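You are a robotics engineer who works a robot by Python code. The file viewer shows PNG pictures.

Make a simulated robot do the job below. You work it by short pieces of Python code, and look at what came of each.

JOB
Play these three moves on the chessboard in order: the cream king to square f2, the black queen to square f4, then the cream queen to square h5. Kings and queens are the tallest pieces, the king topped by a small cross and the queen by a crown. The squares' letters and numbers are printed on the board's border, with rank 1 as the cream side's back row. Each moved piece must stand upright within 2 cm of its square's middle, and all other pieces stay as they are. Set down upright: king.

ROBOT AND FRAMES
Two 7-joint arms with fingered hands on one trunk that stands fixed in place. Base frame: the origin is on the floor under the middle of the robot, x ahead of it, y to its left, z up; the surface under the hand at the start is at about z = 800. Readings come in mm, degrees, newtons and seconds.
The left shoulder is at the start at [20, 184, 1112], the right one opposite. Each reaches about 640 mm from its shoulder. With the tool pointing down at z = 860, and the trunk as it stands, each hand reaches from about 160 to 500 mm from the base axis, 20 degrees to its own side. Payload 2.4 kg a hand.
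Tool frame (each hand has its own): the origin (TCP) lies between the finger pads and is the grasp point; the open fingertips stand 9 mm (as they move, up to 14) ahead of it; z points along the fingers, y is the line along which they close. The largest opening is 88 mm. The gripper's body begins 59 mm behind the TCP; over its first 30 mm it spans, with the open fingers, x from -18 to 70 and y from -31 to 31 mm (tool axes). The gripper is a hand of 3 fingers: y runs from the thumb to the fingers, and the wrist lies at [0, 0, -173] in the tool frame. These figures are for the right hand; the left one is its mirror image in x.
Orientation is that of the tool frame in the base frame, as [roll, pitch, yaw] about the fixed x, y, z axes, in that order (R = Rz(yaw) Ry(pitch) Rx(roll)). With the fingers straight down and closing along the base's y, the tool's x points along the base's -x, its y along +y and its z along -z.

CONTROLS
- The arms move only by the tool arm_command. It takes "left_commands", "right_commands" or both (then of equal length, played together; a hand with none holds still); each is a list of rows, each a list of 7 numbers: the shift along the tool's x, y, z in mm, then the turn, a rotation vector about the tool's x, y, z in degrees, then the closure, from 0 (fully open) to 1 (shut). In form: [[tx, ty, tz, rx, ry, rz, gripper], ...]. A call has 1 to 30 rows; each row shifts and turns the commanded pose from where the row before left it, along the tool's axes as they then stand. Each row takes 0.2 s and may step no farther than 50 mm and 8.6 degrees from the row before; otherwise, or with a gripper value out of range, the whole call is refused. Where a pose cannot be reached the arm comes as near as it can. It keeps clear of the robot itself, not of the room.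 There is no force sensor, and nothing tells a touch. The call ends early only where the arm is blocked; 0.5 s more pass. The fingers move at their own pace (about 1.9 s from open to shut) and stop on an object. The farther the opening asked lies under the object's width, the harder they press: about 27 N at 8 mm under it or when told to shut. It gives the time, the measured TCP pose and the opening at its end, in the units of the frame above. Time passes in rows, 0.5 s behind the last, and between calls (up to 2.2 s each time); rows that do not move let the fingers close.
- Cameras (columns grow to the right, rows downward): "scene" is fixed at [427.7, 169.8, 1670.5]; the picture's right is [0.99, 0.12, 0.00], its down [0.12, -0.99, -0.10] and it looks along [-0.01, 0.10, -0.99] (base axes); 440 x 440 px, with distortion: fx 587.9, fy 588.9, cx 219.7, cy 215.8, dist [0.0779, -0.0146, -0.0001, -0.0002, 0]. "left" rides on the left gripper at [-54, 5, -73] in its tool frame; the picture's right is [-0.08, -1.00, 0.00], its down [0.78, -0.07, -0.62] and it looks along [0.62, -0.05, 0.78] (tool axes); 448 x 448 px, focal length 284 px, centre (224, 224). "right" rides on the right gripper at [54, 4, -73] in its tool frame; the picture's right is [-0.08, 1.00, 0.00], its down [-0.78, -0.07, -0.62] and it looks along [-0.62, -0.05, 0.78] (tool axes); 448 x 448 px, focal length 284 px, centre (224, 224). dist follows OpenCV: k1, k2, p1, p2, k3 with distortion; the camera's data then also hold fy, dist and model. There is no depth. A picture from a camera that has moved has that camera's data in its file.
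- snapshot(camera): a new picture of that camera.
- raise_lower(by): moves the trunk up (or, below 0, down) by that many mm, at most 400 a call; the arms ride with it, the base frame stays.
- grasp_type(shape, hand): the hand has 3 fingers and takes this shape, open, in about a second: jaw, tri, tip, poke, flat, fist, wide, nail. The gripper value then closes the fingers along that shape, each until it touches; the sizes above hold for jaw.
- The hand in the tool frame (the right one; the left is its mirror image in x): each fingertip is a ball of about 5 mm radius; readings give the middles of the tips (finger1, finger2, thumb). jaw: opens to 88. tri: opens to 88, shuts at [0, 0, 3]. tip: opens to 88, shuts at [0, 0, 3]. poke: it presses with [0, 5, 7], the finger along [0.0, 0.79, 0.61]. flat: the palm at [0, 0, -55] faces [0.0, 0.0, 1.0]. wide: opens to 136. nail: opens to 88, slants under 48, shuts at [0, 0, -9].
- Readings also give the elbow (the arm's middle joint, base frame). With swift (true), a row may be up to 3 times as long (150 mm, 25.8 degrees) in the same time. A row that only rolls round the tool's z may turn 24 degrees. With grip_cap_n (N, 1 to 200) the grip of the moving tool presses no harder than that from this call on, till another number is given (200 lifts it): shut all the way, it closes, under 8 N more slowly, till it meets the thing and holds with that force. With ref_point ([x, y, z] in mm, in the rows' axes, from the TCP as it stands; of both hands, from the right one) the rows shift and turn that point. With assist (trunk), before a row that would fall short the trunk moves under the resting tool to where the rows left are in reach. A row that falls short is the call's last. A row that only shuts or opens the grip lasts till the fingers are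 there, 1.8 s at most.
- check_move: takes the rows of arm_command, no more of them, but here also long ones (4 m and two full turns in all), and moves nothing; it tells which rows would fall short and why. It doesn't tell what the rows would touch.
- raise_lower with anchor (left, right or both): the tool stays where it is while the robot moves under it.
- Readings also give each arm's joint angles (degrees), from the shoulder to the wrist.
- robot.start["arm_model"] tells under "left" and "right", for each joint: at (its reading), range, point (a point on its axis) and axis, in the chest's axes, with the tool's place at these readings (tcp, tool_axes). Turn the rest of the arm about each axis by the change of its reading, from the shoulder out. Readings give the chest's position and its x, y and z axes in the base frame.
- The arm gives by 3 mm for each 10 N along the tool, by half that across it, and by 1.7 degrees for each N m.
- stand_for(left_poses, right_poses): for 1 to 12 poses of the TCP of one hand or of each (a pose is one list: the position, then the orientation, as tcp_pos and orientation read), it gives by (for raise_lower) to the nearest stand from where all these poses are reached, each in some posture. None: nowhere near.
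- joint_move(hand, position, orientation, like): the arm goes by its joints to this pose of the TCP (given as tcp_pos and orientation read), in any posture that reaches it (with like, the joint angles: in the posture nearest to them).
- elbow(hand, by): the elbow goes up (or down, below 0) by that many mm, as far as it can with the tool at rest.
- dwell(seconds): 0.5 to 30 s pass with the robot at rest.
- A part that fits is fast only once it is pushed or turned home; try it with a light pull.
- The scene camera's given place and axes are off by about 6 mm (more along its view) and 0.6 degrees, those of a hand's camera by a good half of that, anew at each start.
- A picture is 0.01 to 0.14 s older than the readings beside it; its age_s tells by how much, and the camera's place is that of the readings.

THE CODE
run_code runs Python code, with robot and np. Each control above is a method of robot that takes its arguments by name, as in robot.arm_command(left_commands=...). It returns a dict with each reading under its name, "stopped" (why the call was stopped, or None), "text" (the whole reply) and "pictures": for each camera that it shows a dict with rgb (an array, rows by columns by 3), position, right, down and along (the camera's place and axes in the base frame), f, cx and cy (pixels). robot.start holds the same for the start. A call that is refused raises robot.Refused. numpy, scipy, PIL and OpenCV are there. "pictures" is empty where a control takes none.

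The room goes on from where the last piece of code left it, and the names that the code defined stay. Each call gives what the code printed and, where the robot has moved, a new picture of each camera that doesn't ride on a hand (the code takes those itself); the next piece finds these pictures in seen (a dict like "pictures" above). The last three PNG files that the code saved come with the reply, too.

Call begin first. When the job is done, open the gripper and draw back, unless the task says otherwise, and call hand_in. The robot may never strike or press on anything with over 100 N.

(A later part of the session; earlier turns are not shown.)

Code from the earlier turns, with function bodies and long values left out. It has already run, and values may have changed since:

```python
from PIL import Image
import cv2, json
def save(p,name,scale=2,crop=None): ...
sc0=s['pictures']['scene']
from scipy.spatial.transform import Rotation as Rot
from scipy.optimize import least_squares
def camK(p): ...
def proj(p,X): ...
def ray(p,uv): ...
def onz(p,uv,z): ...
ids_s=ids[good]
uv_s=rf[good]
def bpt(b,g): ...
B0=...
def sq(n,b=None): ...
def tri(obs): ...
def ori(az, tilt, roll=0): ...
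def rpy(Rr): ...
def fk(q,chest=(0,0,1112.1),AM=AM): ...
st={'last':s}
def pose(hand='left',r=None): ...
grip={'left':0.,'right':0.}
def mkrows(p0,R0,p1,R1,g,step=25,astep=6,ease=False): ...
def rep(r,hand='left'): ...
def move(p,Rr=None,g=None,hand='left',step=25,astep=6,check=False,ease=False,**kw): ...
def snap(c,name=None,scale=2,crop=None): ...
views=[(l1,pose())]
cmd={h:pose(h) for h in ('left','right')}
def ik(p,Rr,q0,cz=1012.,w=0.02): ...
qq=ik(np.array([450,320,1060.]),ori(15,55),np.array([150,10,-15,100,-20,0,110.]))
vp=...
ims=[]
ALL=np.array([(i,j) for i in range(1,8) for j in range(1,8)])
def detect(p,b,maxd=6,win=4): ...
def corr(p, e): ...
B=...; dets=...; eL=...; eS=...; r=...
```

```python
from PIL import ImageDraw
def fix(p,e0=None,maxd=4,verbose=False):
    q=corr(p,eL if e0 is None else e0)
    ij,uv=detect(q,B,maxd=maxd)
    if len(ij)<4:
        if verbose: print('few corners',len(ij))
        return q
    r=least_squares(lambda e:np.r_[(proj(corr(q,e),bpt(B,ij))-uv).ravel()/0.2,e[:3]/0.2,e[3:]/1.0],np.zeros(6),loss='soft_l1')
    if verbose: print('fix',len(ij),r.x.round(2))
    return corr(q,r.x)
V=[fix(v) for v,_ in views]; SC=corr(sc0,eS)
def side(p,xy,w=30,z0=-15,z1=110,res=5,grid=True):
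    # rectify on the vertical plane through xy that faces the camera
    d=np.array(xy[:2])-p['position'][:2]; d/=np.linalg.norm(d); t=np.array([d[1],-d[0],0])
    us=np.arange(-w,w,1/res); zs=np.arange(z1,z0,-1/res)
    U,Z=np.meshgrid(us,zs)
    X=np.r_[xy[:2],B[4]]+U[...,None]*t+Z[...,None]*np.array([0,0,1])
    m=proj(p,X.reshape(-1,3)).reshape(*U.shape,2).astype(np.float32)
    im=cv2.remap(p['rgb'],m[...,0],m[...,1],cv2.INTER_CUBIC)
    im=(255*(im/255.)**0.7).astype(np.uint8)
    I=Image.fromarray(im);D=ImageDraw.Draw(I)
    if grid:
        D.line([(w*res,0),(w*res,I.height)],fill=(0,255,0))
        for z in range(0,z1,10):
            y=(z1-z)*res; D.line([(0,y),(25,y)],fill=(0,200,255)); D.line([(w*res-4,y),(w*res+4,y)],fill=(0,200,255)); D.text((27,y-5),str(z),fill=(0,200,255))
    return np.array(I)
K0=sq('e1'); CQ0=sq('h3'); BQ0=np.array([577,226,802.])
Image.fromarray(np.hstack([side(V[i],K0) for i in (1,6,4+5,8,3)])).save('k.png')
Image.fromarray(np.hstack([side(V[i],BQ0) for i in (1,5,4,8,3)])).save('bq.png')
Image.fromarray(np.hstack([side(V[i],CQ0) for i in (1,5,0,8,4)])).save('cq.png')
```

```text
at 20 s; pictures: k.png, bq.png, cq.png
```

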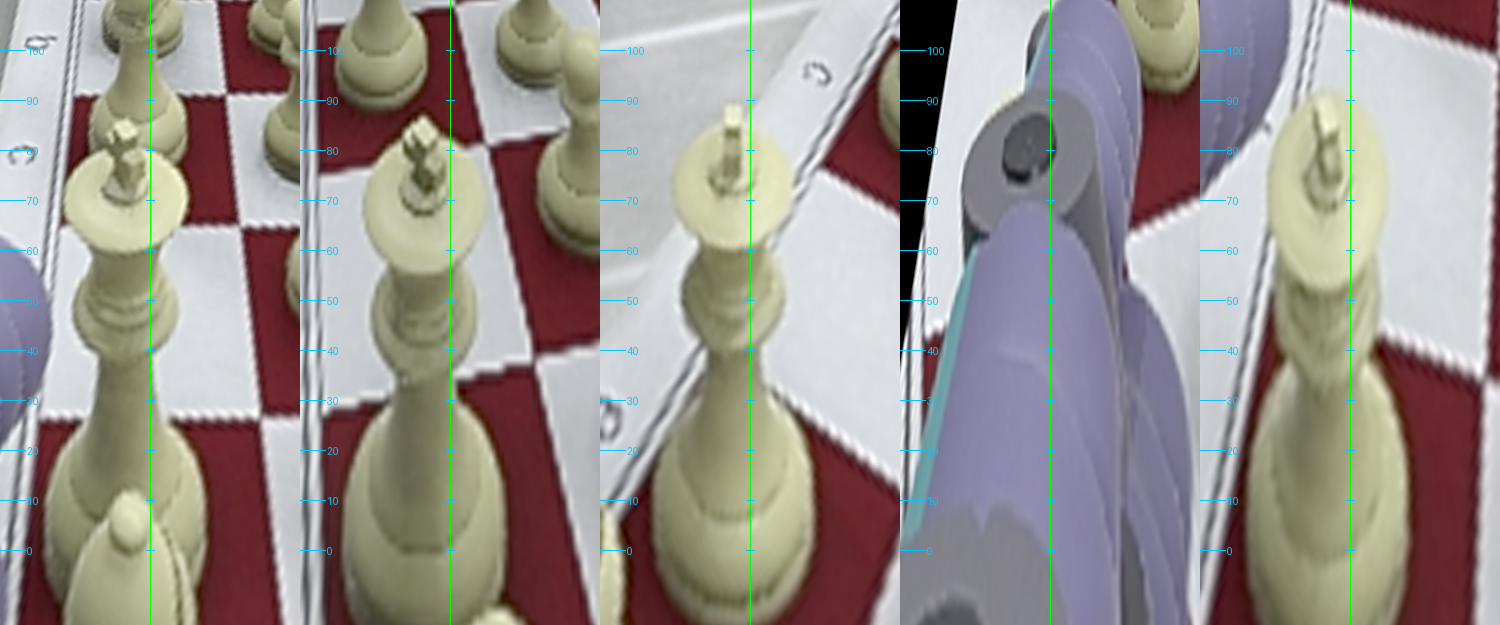

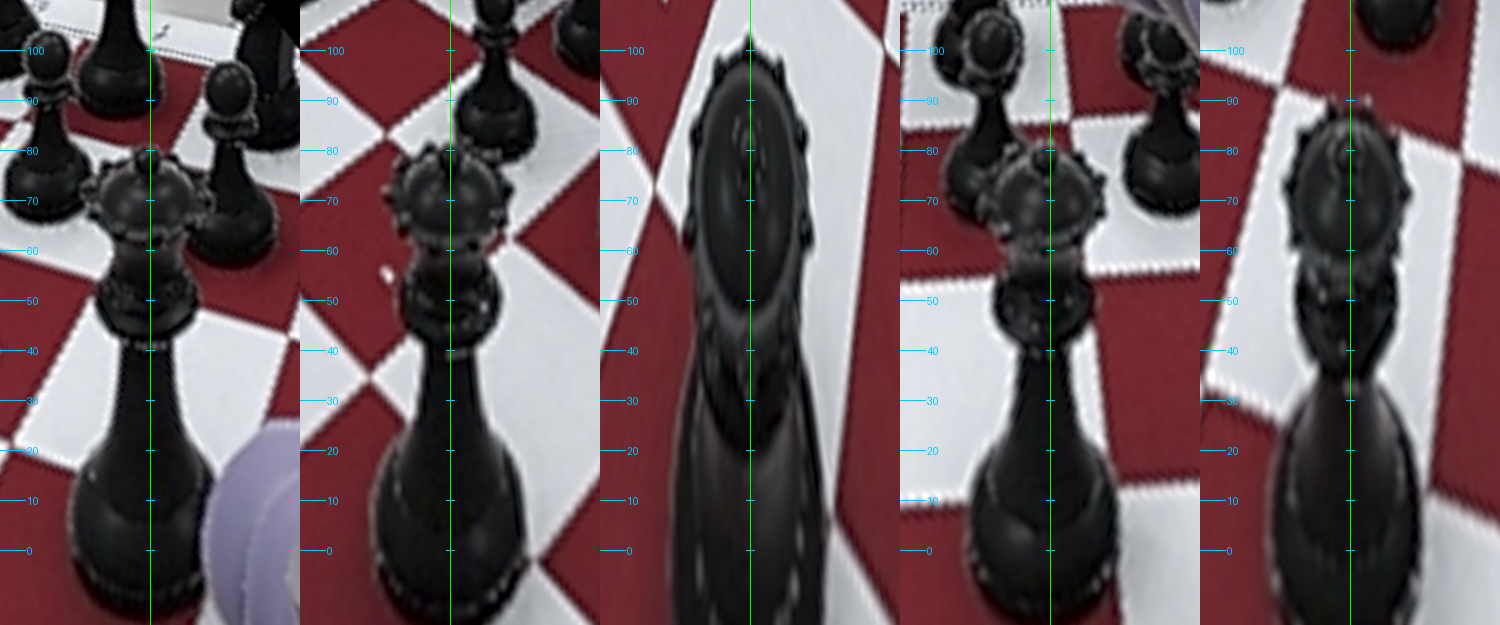

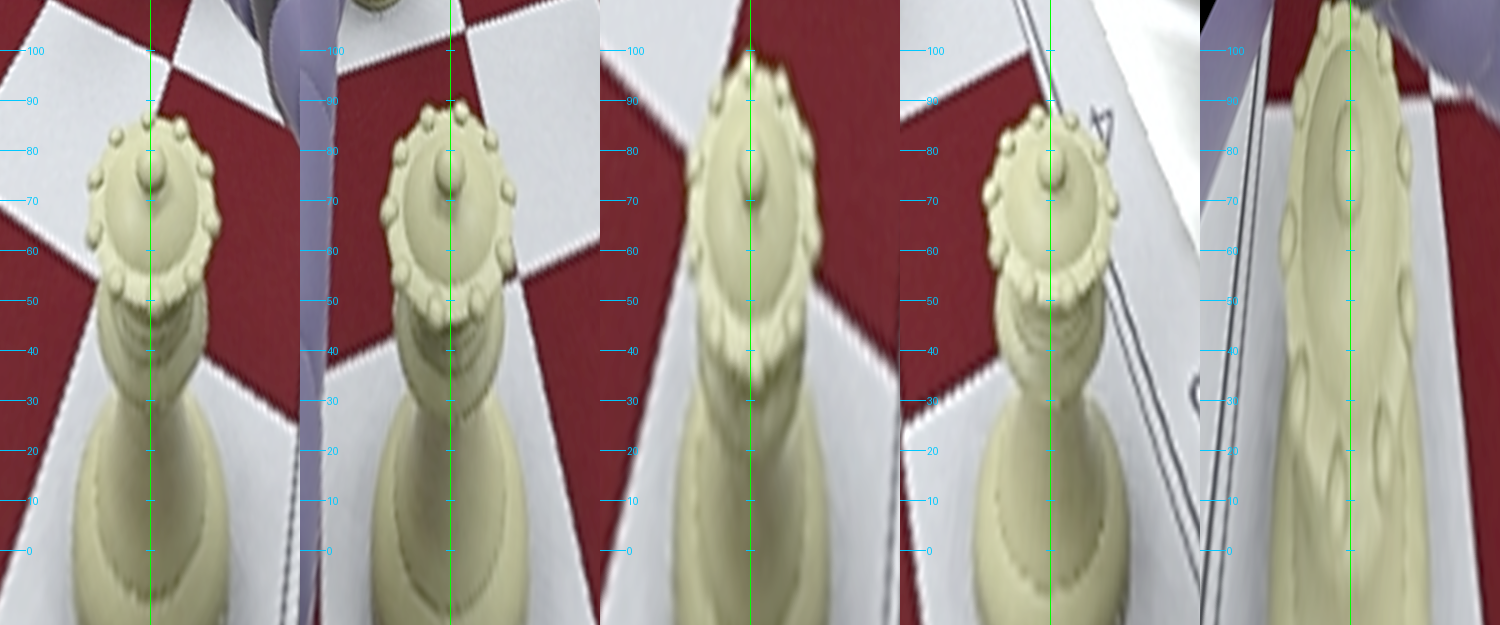

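```python
def s2uv(p,xy,col,row,w=30,z1=110,res=5):
    d=np.array(xy[:2])-p['position'][:2]; d/=np.linalg.norm(d); t=np.array([d[1],-d[0],0])
    X=np.r_[xy[:2],B[4]]+((col%(2*w*res))/res-w)*t+np.array([0,0,z1-row/res])
    return proj(p,X)[0]
print('king disc',tri([(V[i],s2uv(V[i],K0,c,r)) for i,c,r in [(1,126,198),(6,425,207),(9,732,186),(3,1328,190)]]))
print('king cross top',tri([(V[i],s2uv(V[i],K0,c,r)) for i,c,r in [(1,123,128),(6,421,127),(9,733,113),(3,1325,115)]]))
print('king collar',tri([(V[i],s2uv(V[i],K0,c,r)) for i,c,r in [(1,125,307),(6,424,318),(9,733,296)]]))
print('cq ball',tri([(V[i],s2uv(V[i],CQ0,c,r)) for i,c,r in [(1,151,170),(5,450,170),(0,753,175),(8,1051,168),(4,1348,165)]]))
print('bq crown',tri([(V[i],s2uv(V[i],BQ0,c,r)) for i,c,r in [(1,147,194),(5,448,196),(4,748,178),(8,1044,194),(3,1346,190)]]))
print('bishop f1 top',tri([(V[1],(269/2.5,486/2.5)),(V[3],(233/2,446/2)),(V[7],(203,743-448)),(V[9],(1047-896,674-448))]))
print('pawn f3 head',tri([(V[1],(567/2.5,432/2.5)),(V[3],(415/2,383/2)),(V[7],(329,728-448)),(V[9],(1156-896,644-448))]))
print('knight g1',tri([(V[1],(400/2.5,650/2.5)),(V[3],(317/2,533/2)),(V[7],(229,818-448))]))
print('rook h1',tri([(V[1],(416/2.5,826/2.5)),(V[3],(325/2,638/2)),(V[9],(1074-896,793-448))]))
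print([ (i,V[i]['position'].round(0)) for i in range(10)])
```

```text
king disc (array([503. , 460.9, 871.7]), [0.3, 0.4, 0.2, 0.2])
king cross top (array([503.4, 462.2, 885.4]), [0.1, 0.5, 0.2, 0.5])
king collar (array([503.3, 461.5, 849. ]), [0.5, 0.5, 0.2])
cq ball (array([469.1, 280.5, 878.6]), [0.1, 0.2, 0.4, 0.2, 0.0])
bq crown (array([578.5, 226.1, 872.3]), [0.2, 0.6, 0.2, 0.2, 0.0])
bishop f1 top (array([468.3, 423.6, 865.1]), [0.4, 0.9, 0.8, 0.8])
pawn f3 head (array([539.7, 351.5, 841.8]), [1.2, 1.0, 1.2, 0.6])
knight g1 (array([440.8, 374.7, 842.9]), [0.1, 2.3, 2.3])
rook h1 (array([395.5, 349.7, 854.6]), [0.4, 0.8, 0.7])
[(0, array([ 368.,  320., 1134.])), (1, array([ 368.,  321., 1035.])), (2, array([ 387.,  314., 1161.])), (3, array([ 418.,  317., 1144.])), (4, array([ 504.,  244., 1071.])), (5, array([ 380.,  229., 1044.])), (6, array([ 377.,  370., 1044.])), (7, array([ 462.,  418., 1069.])), (8, array([ 421.,  405., 1072.])), (9, array([ 460.,  262., 1079.]))]
at 20 s; pictures: none, as the robot has not moved
```

```python
move([490,380,980],ori(25,52))
def setgrip(g,hand='left',**kw):
    r=robot.arm_command(**{hand+'_commands':[[0,0,0,0,0,0,float(g)]]},**kw); grip[hand]=g; st['last']=r
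    print('g',g,'open',r[hand+'_opening'],'tips',r[hand+'_fingertips'],r['stopped']); return r
ims=[]
for g in (0.3,0.5,0.6,0.8):
    setgrip(g); ims.append(snap('left')['rgb'])
Image.fromarray(np.vstack([np.hstack(ims[:2]),np.hstack(ims[2:])])).save('m.png')
move([400,60,900],ori(65,42),hand='right',check=True)
```

```text
left stopped None tcp [489.6, 379.1, 980.8] ori [-179.9, 51.7, -155.0] open 87.8 elbow [181.1, 246.1, 1178.1] q [142.7, 13.2, -17.8, 82.3, -14.9, -7.0, 107.3] chest z 1009.8
  err [-0.4 -0.9  0.8] [-0.2  0.2 -0.1]
g 0.3 open 56.3 tips [[-7.7, 35.2, 4.2], [8.0, 33.9, 4.2], [-0.5, -34.9, 2.9]] None
g 0.5 open 43.9 tips [[-7.5, 27.1, 3.2], [8.1, 27.1, 3.7], [0.2, -28.0, 3.3]] None
g 0.6 open 34.3 tips [[-8.9, 23.0, 3.7], [7.4, 23.6, 4.1], [0.6, -23.4, 2.9]] None
g 0.8 open 15.1 tips [[-8.4, 12.5, 2.8], [7.7, 11.4, 3.3], [0.0, -12.7, 2.0]] None
every row is in reach
right fingertips at the last pose, as now bent (base frame): [[355.0, 77.0, 892.0], [360.0, 88.0, 903.0], [447.0, 40.0, 898.0]]
at 27 s; pictures: scene, m.png
```

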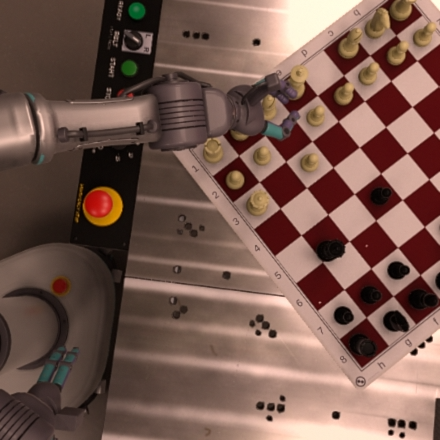

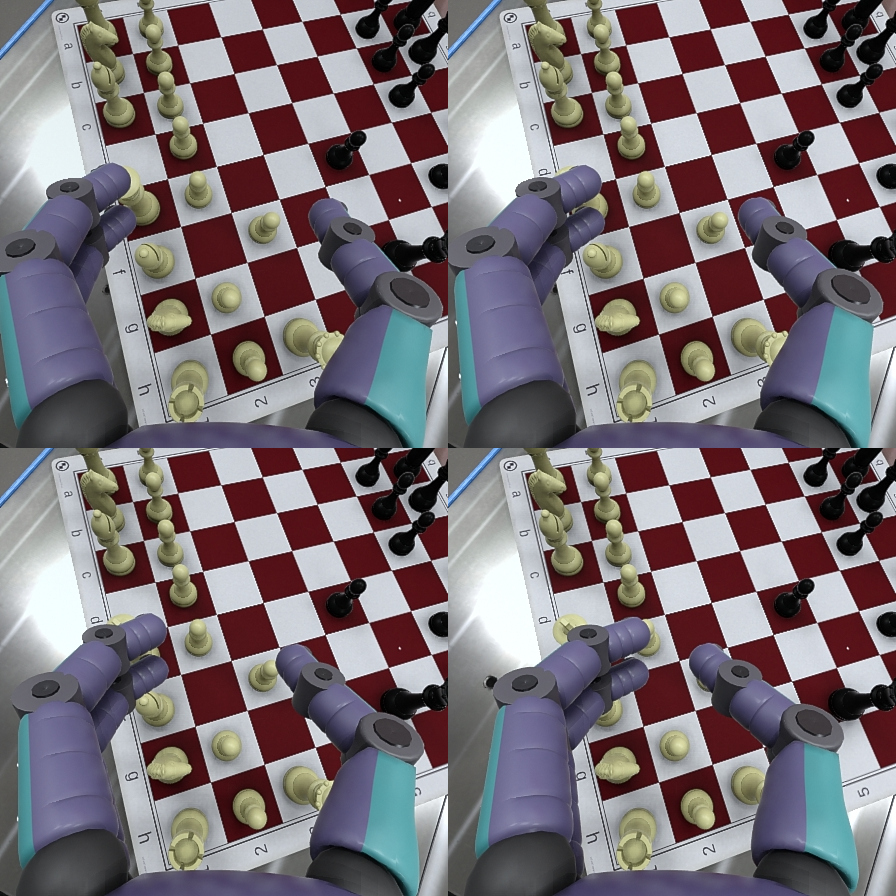

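```python
ims=[]
for shp in ('tip','tri'):
    r=robot.grasp_type(shape=shp,hand='left'); print(shp,r['left_fingertips'],r['left_opening'])
    for g in (0.5,0.82):
        setgrip(g); ims.append(snap('left')['rgb'])
Image.fromarray(np.vstack([np.hstack(ims[:2]),np.hstack(ims[2:])])).save('m.png')
move([400,60,900],ori(65,42),hand='right')
def rsave(p,name,scale=2.5,crop=None):
    im=(255*(p['rgb']/255.)**0.6).astype(np.uint8)
    I=Image.fromarray(im[::-1,::-1].copy())
    if crop: I=I.crop(crop)
    I.resize((int(I.width*scale),int(I.height*scale)),Image.BICUBIC).save(name)
r1=snap('right'); rsave(r1,'r.png')
```

```text
tip [[-7.7, 48.2, 4.5], [8.7, 48.1, 3.9], [0.3, -48.8, 2.9]] 87.3
g 0.5 open 42.1 tips [[-7.6, 25.1, 2.7], [8.4, 25.9, 3.3], [0.7, -26.9, 1.9]] None
g 0.82 open 14.8 tips [[-8.0, 12.9, 4.0], [7.8, 13.6, 3.2], [-0.4, -13.1, 2.2]] None
tri [[-8.1, 47.2, 4.3], [7.9, 47.6, 4.1], [0.1, -49.4, 4.1]] 88.1
g 0.5 open 42.8 tips [[-8.5, 26.1, 2.8], [8.8, 26.5, 3.0], [0.1, -28.1, 2.4]] None
g 0.82 open 14.7 tips [[-7.9, 12.9, 3.9], [8.3, 13.9, 4.5], [0.7, -12.5, 2.1]] None
right stopped None tcp [402.3, 59.7, 902.0] ori [179.8, 42.0, -115.1] open 88.1 elbow [236.7, -225.6, 1097.5] q [114.8, 15.3, 60.1, 91.0, -63.9, -26.6, -91.0] chest z 1009.8
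  err [ 2.3 -0.3  2. ] [0.1 0.1 0. ]
at 39 s; pictures: scene, m.png, r.png
```

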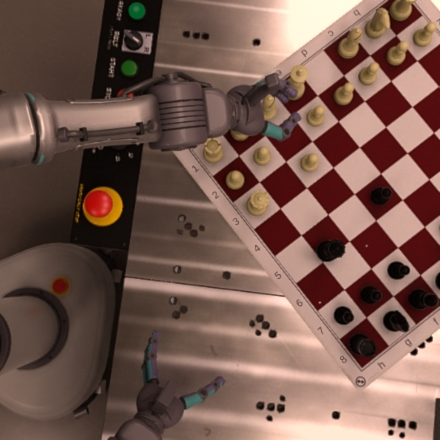

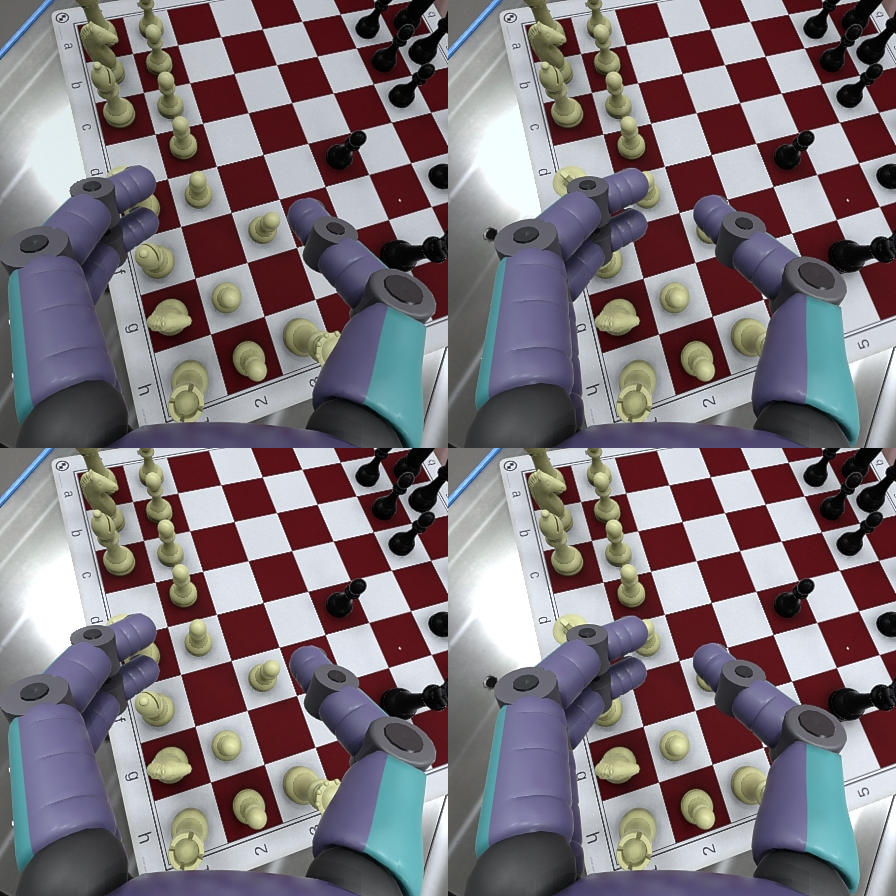

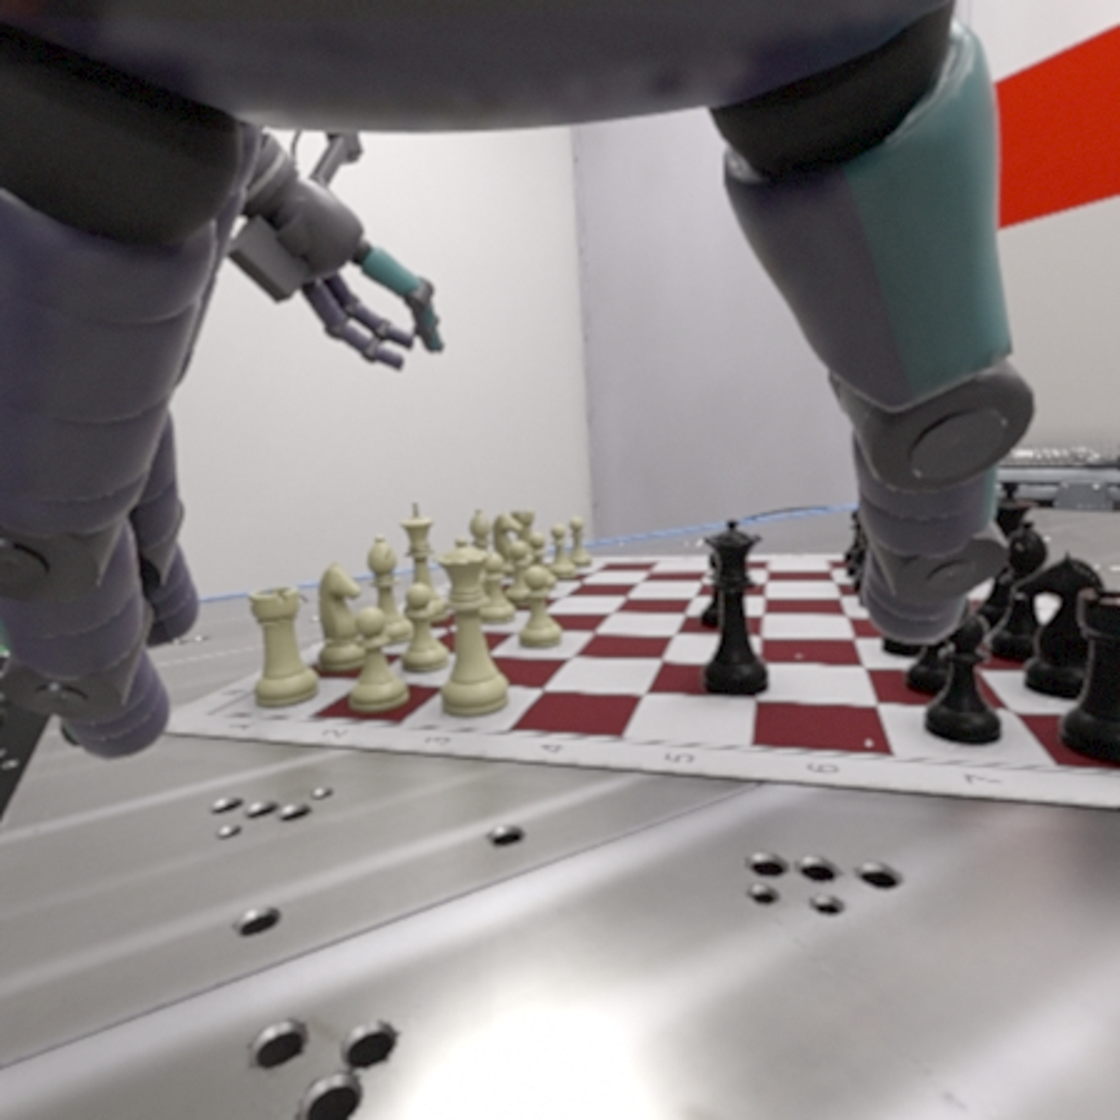

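```python
r=robot.grasp_type(shape='jaw',hand='left'); setgrip(0.5)
move([540,250,940],ori(0,60))
r2=snap('right'); rsave(r2,'r.png')
def toolplane(p,tp,Rr,y=0,res=4,name='t.png'):
    zs=np.arange(-230,40,1/res); xs=np.arange(-90,90,1/res)
    Z,X=np.meshgrid(zs,xs)
    P=tp+Rr.apply(np.c_[X.ravel(),np.full(X.size,y),Z.ravel()])
    m=proj(p,P).reshape(*X.shape,2).astype(np.float32)
    im=cv2.remap(p['rgb'],m[...,0],m[...,1],cv2.INTER_CUBIC); im=(255*(im/255.)**0.6).astype(np.uint8)
    I=Image.fromarray(im);D=ImageDraw.Draw(I)
    for z in range(-220,41,20):
        D.line([((z+230)*res,0),((z+230)*res,I.height)],fill=(0,255,0) if z==0 else (0,160,200)); D.text(((z+230)*res+2,2),str(z),fill=(255,0,0))
    for x in range(-80,81,20):
        D.line([(0,(x+90)*res),(I.width,(x+90)*res)],fill=(0,255,0) if x==0 else (0,160,200)); D.text((2,(x+90)*res+2),str(x),fill=(255,0,0))
    I.save(name)
R2=fix(r2,np.zeros(6),maxd=5,verbose=True)
toolplane(R2,*pose())
```

```text
g 0.5 open 43.2 tips [[-7.5, 25.6, 2.4], [8.2, 26.1, 2.6], [-0.8, -27.9, 2.5]] None
left stopped None tcp [540.6, 249.5, 940.7] ori [-179.7, 59.7, -179.5] open 43.6 elbow [211.0, 229.0, 1154.7] q [133.3, 10.4, -3.0, 84.2, -28.8, 12.0, 109.4] chest z 1010.9
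  err [ 0.6 -0.5  0.7] [-0.2  0.3  0.2]
few corners 2
at 43 s; pictures: scene, r.png, t.png
```

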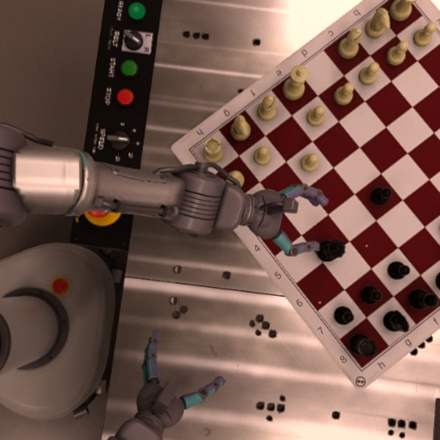

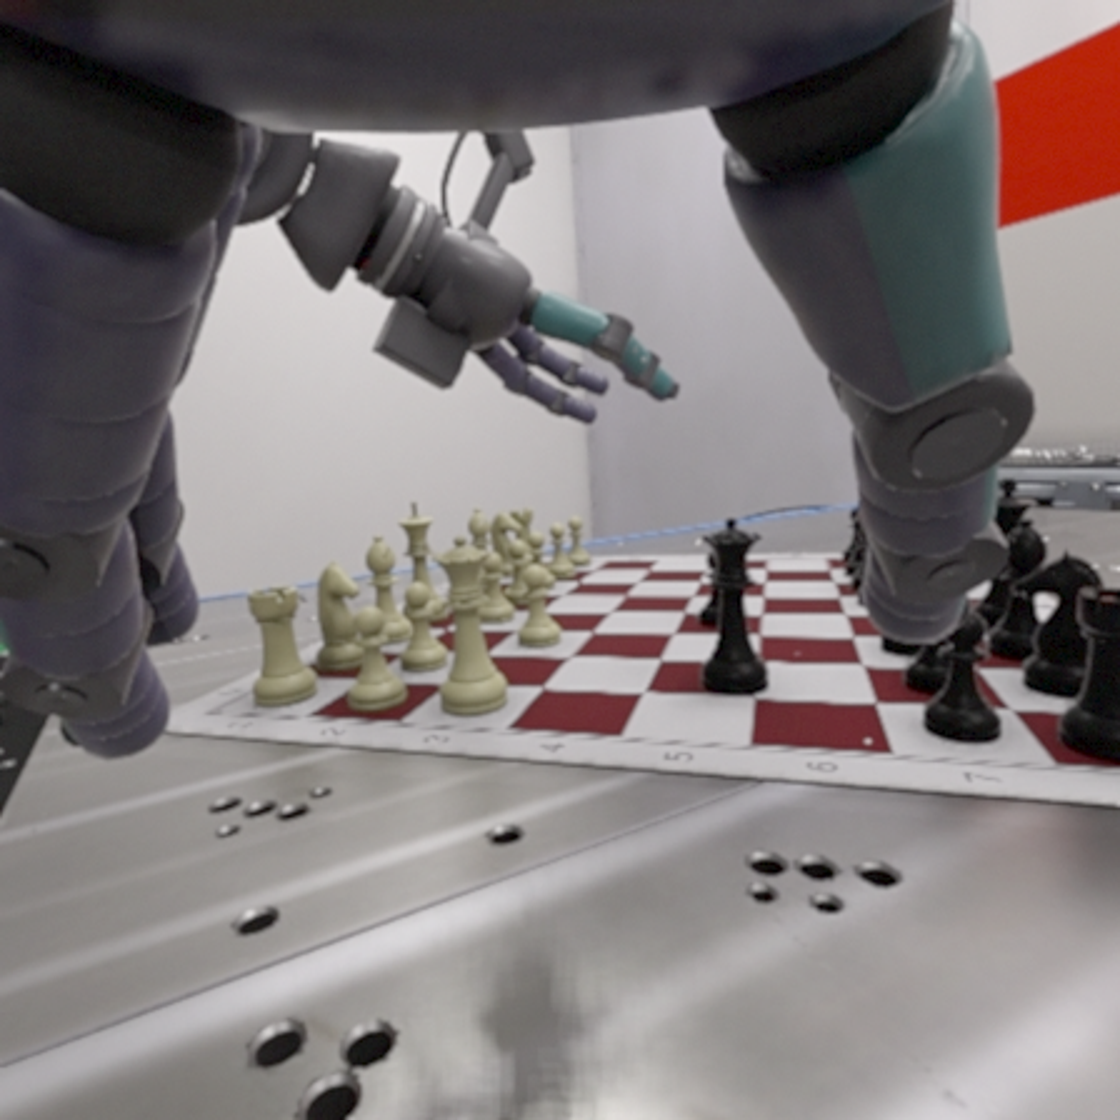

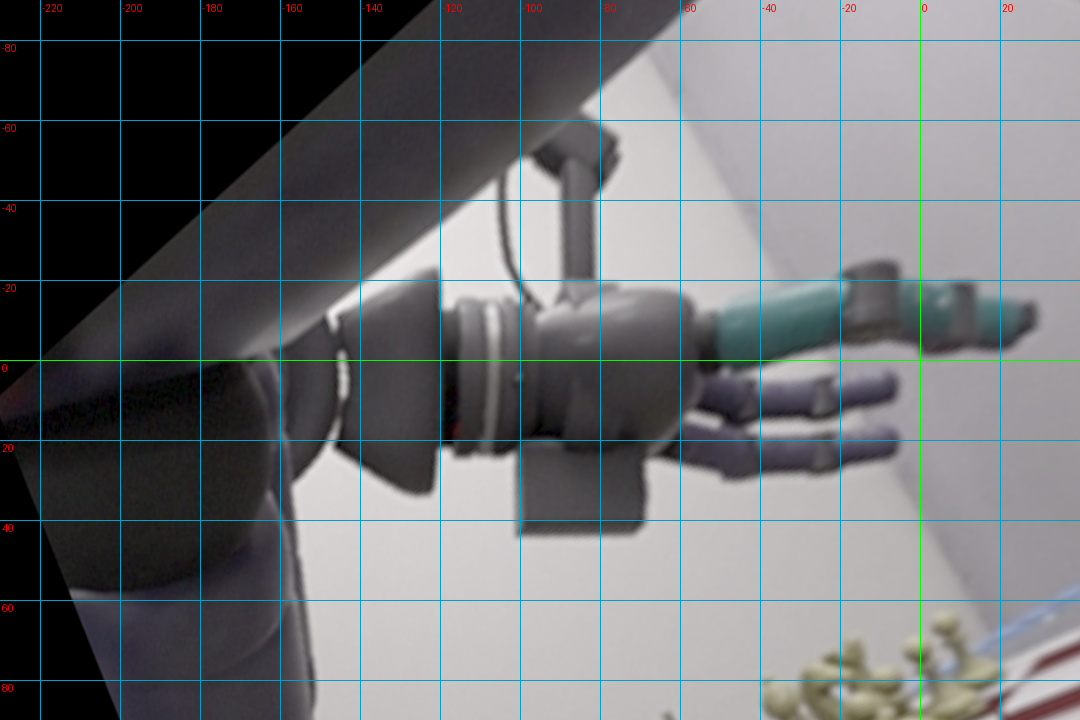

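```python
ZB=B[4]
def tcp_for(xy,h,Rr): return np.r_[xy[:2],ZB+h]-Rr.apply([0,-0.3,3])
# camera mount (tool frame), as given by the readings, and corrected
def mount(p,tp,Rr):
    K,d,Rm,C=camK(p); return Rr.inv().apply(C-tp),(Rm@Rr.as_matrix())
ms=[mount(corr(v,eL),*ps) for v,ps in views]
mC=np.mean([m[0] for m in ms],0); mR=Rot.from_matrix([m[1] for m in ms]).mean().as_matrix()
print(mC,np.std([m[0] for m in ms],0))
def truetool(pf):
    K,d,Rm,C=camK(pf); Rr=Rot.from_matrix(Rm.T@mR); return C-Rr.apply(mC),Rr
def look(xy,name='l.png',hs=(0,47,57,69),scale=2.5):
    p=snap('left'); pf=fix(p,verbose=True); tp,Rr=truetool(pf)
    print('tool by board',tp.round(1),'tip centre',(tp+Rr.apply([0,-.3,3])-[0,0,ZB]).round(1))
    I=Image.fromarray(p['rgb']).resize((int(448*scale),)*2,Image.BICUBIC);D=ImageDraw.Draw(I)
    def dot(X,c,r=3):
        u=(proj(pf,X)[0]+.5)*scale; D.ellipse([u[0]-r,u[1]-r,u[0]+r,u[1]+r],outline=c,width=2)
    for h in hs: dot(np.r_[xy[:2],ZB+h],(0,255,0))
    for t in st['last']['left_fingertips']: dot(tp+Rr.apply(t),(255,128,0))
    dot(tp+Rr.apply([0,-.3,3]),(255,0,0))
    I.save(name); return pf
KING=np.array([503.2,461.3]); RK=ori(43,55)
move([*tcp_for(KING,57,RK)[:2],960],RK)
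move(tcp_for(KING,57+55,RK),step=15)
pf=look(KING)
r3=snap('right'); rsave(r3,'r.png',5,(70,70,290,290))
```

```text
[-50.90366086   4.99218206 -74.47650054] [0.66026232 0.7991936  0.92604748]
left stopped None tcp [501.7, 459.3, 958.1] ori [180.0, 54.9, -137.1] open 43.6 elbow [223.7, 245.4, 1129.8] q [125.3, 11.6, -30.9, 62.5, -5.5, -12.1, 119.4] chest z 1010.9
  err [ 0.5 -0.5 -1.9] [-0.1  0.1 -0.1]
left stopped None tcp [501.1, 461.5, 916.2] ori [180.0, 55.0, -137.2] open 43.6 elbow [234.4, 244.4, 1105.2] q [119.4, 11.1, -31.7, 64.2, -3.4, -5.6, 121.2] chest z 1010.9
  err [-0.1  1.7  0.3] [-0.  -0.  -0.2]
fix 11 [ 0.13  0.1   0.13 -0.8  -0.99  1.4 ]
tool by board [501.1 461.9 915.7] tip centre [503.1 463.4 111.8]
at 46 s; pictures: scene, l.png, r.png
```

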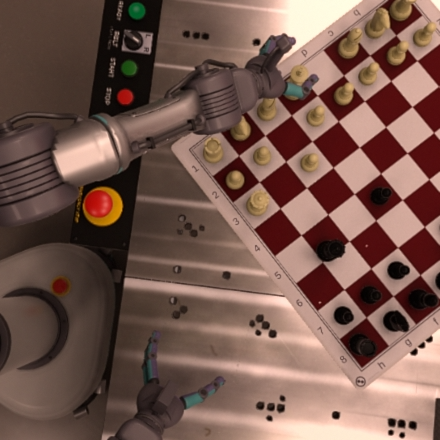

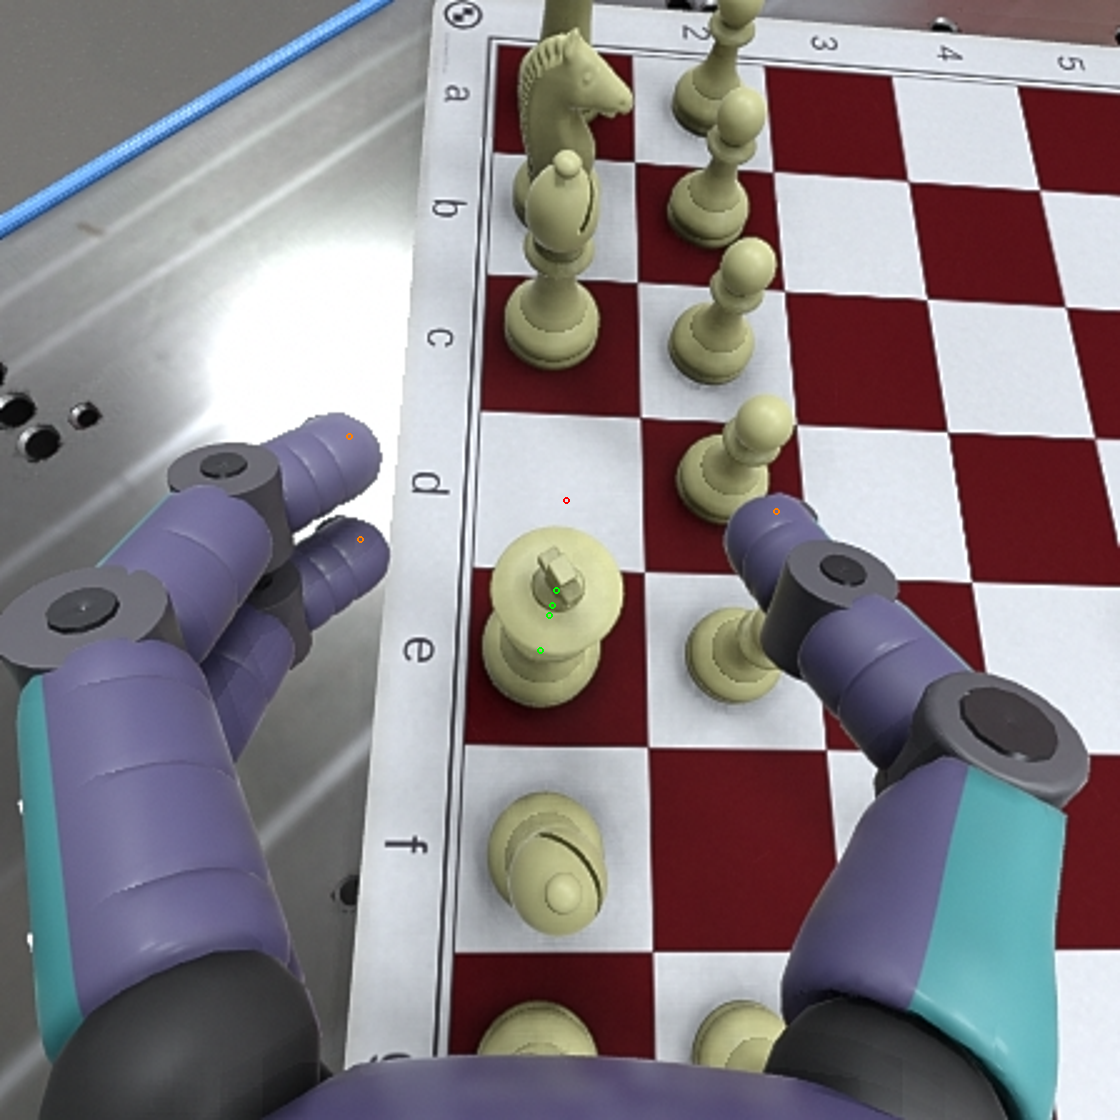

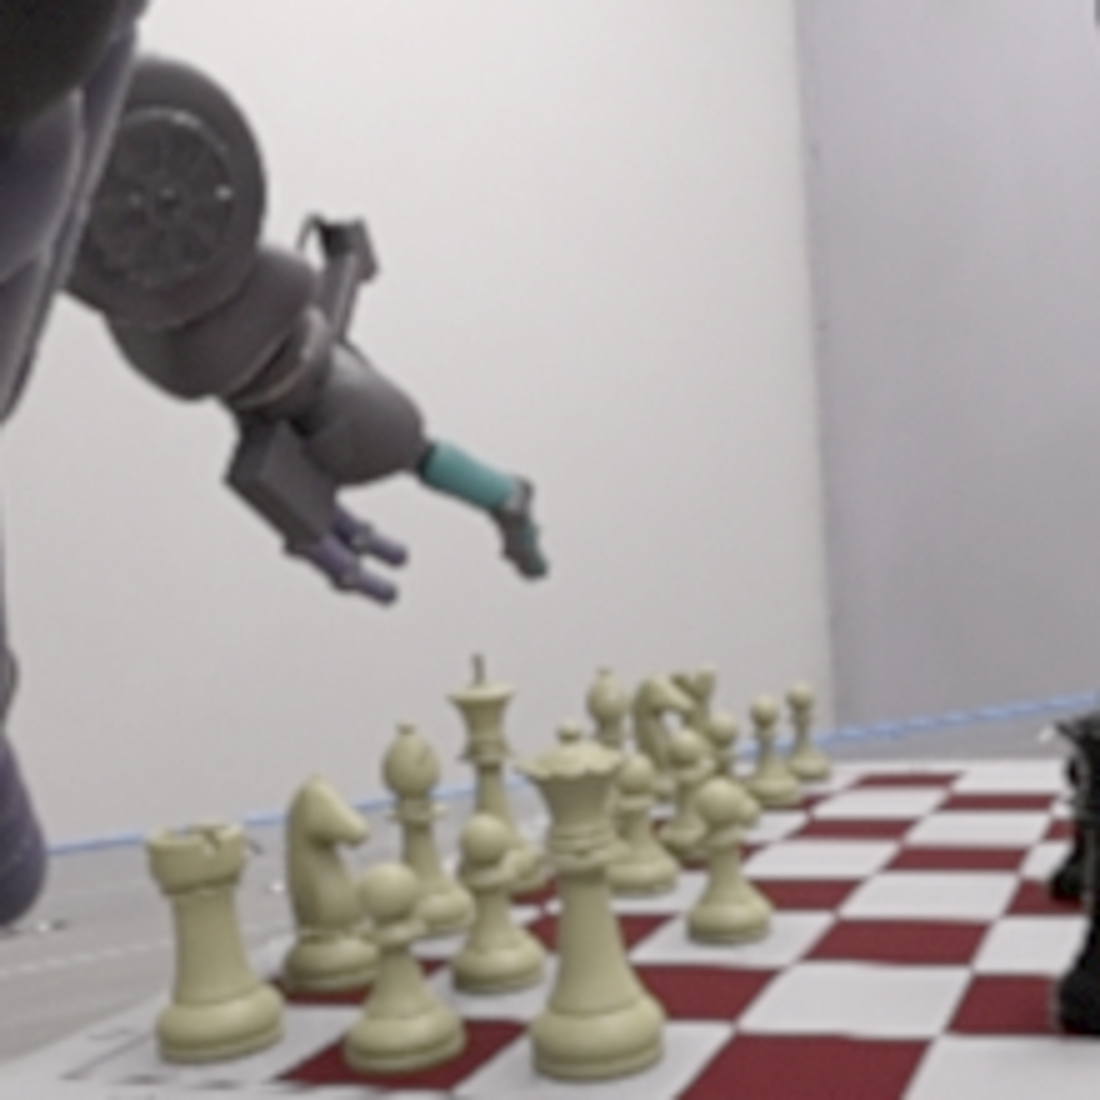

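```python
dT=mR.T@np.array([-1.0,2.3,0])   # seen offset of the tips, tool frame
def look(xy,name='l.png',hs=(0,47,57,69),scale=2.5):
    p=snap('left'); pf=fix(p,verbose=True); tp,Rr=truetool(pf)
    c=tp+Rr.apply(np.array([0,-.3,3])+dT)
    f_=Rr.apply([0,0,1])[:2]; f_/=np.linalg.norm(f_); e=c[:2]-np.array(xy[:2])
    print('tip centre',(c-[0,0,ZB]).round(1),'err xy',e.round(1),'fwd',round(e@f_,1),'left',round(e@[-f_[1],f_[0]],1))
    I=Image.fromarray(p['rgb']).resize((int(448*scale),)*2,Image.BICUBIC);D=ImageDraw.Draw(I)
    def dot(X,c,r=3):
        u=(proj(pf,X)[0]+.5)*scale; D.ellipse([u[0]-r,u[1]-r,u[0]+r,u[1]+r],outline=c,width=2)
    for h in hs: dot(np.r_[xy[:2],ZB+h],(0,255,0))
    for t in st['last']['left_fingertips']: dot(tp+Rr.apply(t+dT),(255,128,0))
    dot(c,(255,0,0))
    I.save(name); return pf,c-[0,0,ZB]
move(cmd['left'][0]+[2,-0.5,-35],step=8)
pf,c=look(KING)
r3=snap('right'); rsave(r3,'r.png',6,(80,130,250,300))
```

```text
left stopped None tcp [503.5, 458.6, 881.3] ori [-179.9, 54.9, -137.2] open 43.6 elbow [244.4, 244.7, 1083.2] q [113.0, 10.8, -32.4, 62.6, -1.0, -2.2, 122.9] chest z 1010.9
  err [ 0.3 -0.7  0.4] [-0.1  0.  -0.3]
few corners 2
tip centre [504.1 459.1  76.9] err xy [ 0.9 -2.2] fwd -0.8 left -2.3
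at 48 s; pictures: scene, l.png, r.png
```

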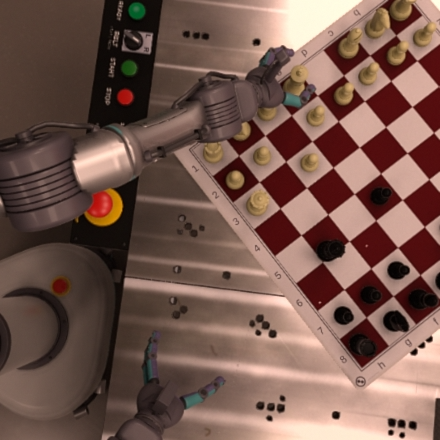

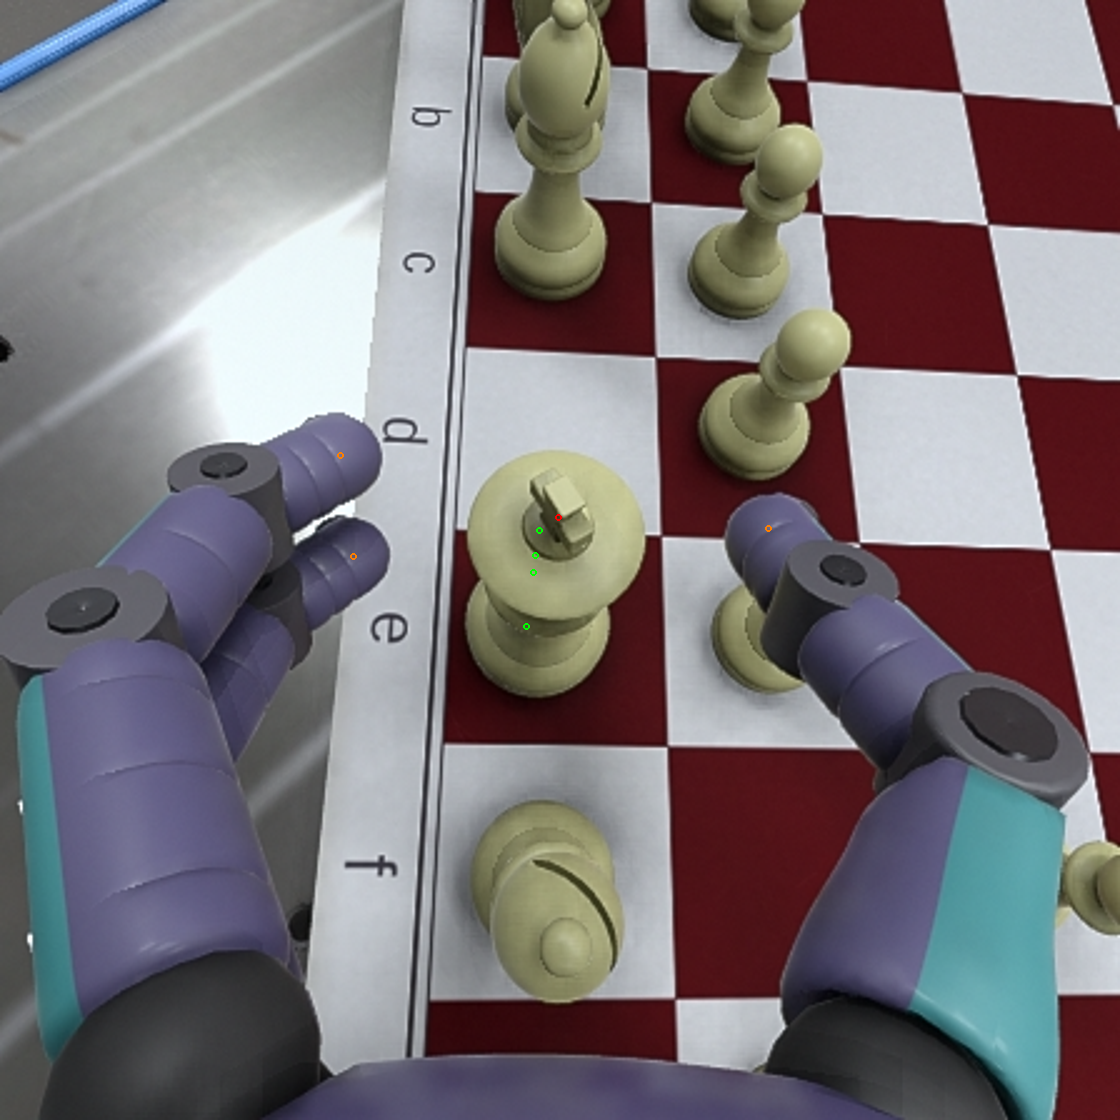

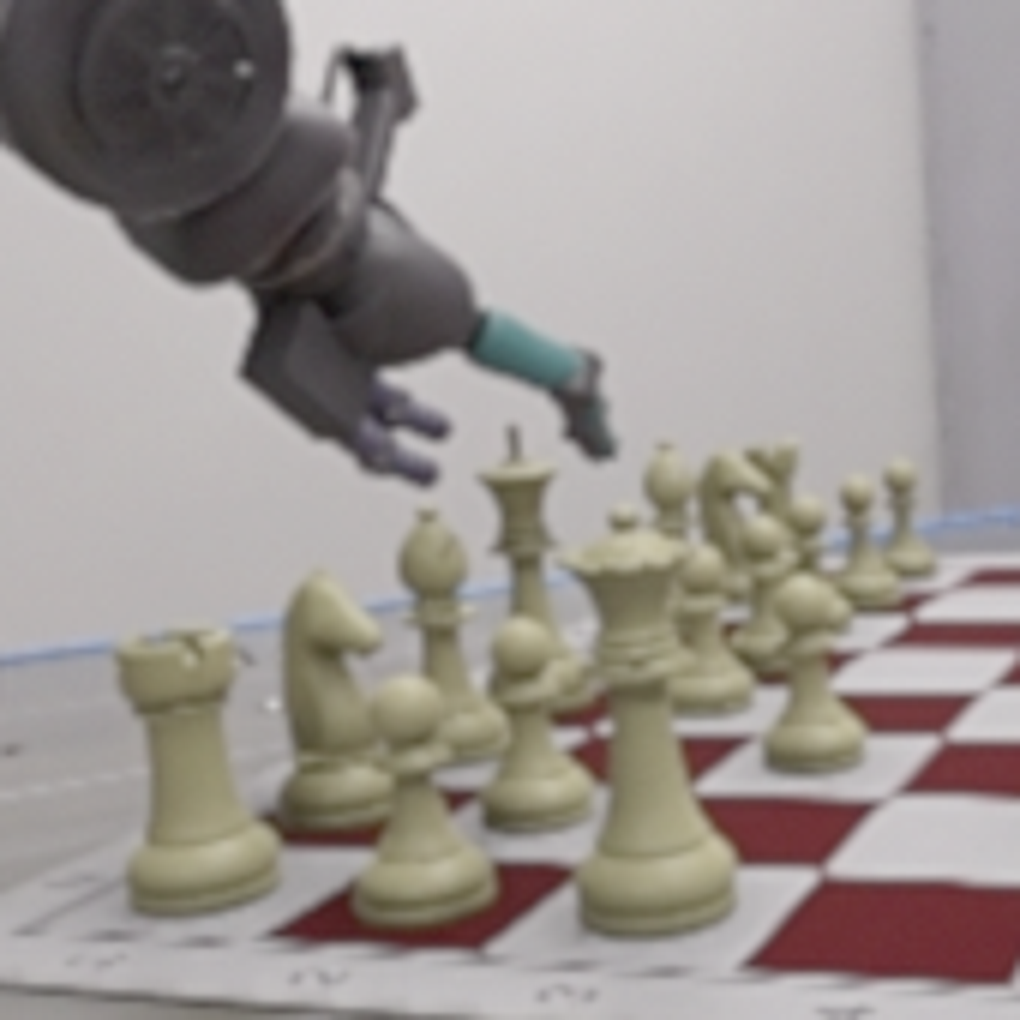

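```python
def detect(p,b,maxd=6,win=4):
    img=p['rgb']; g=img[:,:,1].copy(); h,w=g.shape
    pp=proj(p,bpt(b,ALL)); out=[]
    for k,(ij,uv) in enumerate(zip(ALL,pp)):
        if not(10<uv[0]<w-10 and 10<uv[1]<h-10): continue
        c=cv2.cornerSubPix(g,uv.astype(np.float32).reshape(1,1,2).copy(),(int(maxd)+2,int(maxd)+2),(-1,-1),(3,50,0.001))
        c=cv2.cornerSubPix(g,c,(win,win),(-1,-1),(3,50,0.001)).ravel()
        if np.linalg.norm(c-uv)>maxd: continue
        okk=True;vals={0:[],1:[]}
        for di in(-1,1):
            for dj in(-1,1):
                for a,bb in((.08,.08),(.12,.06),(.06,.12)):
                    q=proj(p,bpt(b,[ij+np.array([di*a,dj*bb])]))[0]-uv+c
                    if not(0<=q[0]<w-1 and 0<=q[1]<h-1): okk=False;continue
                    px=img[int(round(q[1])),int(round(q[0]))].astype(float)
                    vals[int(((ij[0]+(di-1)//2)+(ij[1]+(dj-1)//2))%2==0)].append(px)
        if not okk: continue
        d=np.array(vals[1]);l=np.array(vals[0])
        if (d[:,0]>1.4*d[:,1]).all() and (d[:,0]>20).all() and l[:,1].min()>1.7*d[:,1].max() and (l[:,2]>0.8*l[:,1]).all(): out.append((ij,c))
    return np.array([o[0] for o in out]),np.array([o[1] for o in out])
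fix.__defaults__=(None,8,False)
pf,c=look(KING)
move(cmd['left'][0]+[0,0,-(c[2]-57.5)],step=5)
pf,c=look(KING)
r3=snap('right'); rsave(r3,'r.png',6,(80,130,250,300))
```

```text
fix 10 [ 0.13  0.08  0.03 -2.21 -0.97  1.21]
tip centre [503.3 461.4  75.8] err xy [0.1 0.1] fwd 0.2 left 0.1
left stopped None tcp [502.3, 459.3, 864.3] ori [180.0, 55.0, -137.3] open 43.6 elbow [249.4, 242.8, 1068.0] q [109.9, 10.8, -32.6, 61.6, 0.1, -0.4, 123.5] chest z 1010.9
  err [-0.9 -0.   1.7] [-0.  -0.  -0.3]
fix 7 [ 0.02  0.11 -0.02 -1.81 -0.5   0.9 ]
tip centre [502.7 462.3  58.4] err xy [-0.5  1. ] fwd 0.3 left 1.1
at 49 s; pictures: scene, l.png, r.png
```

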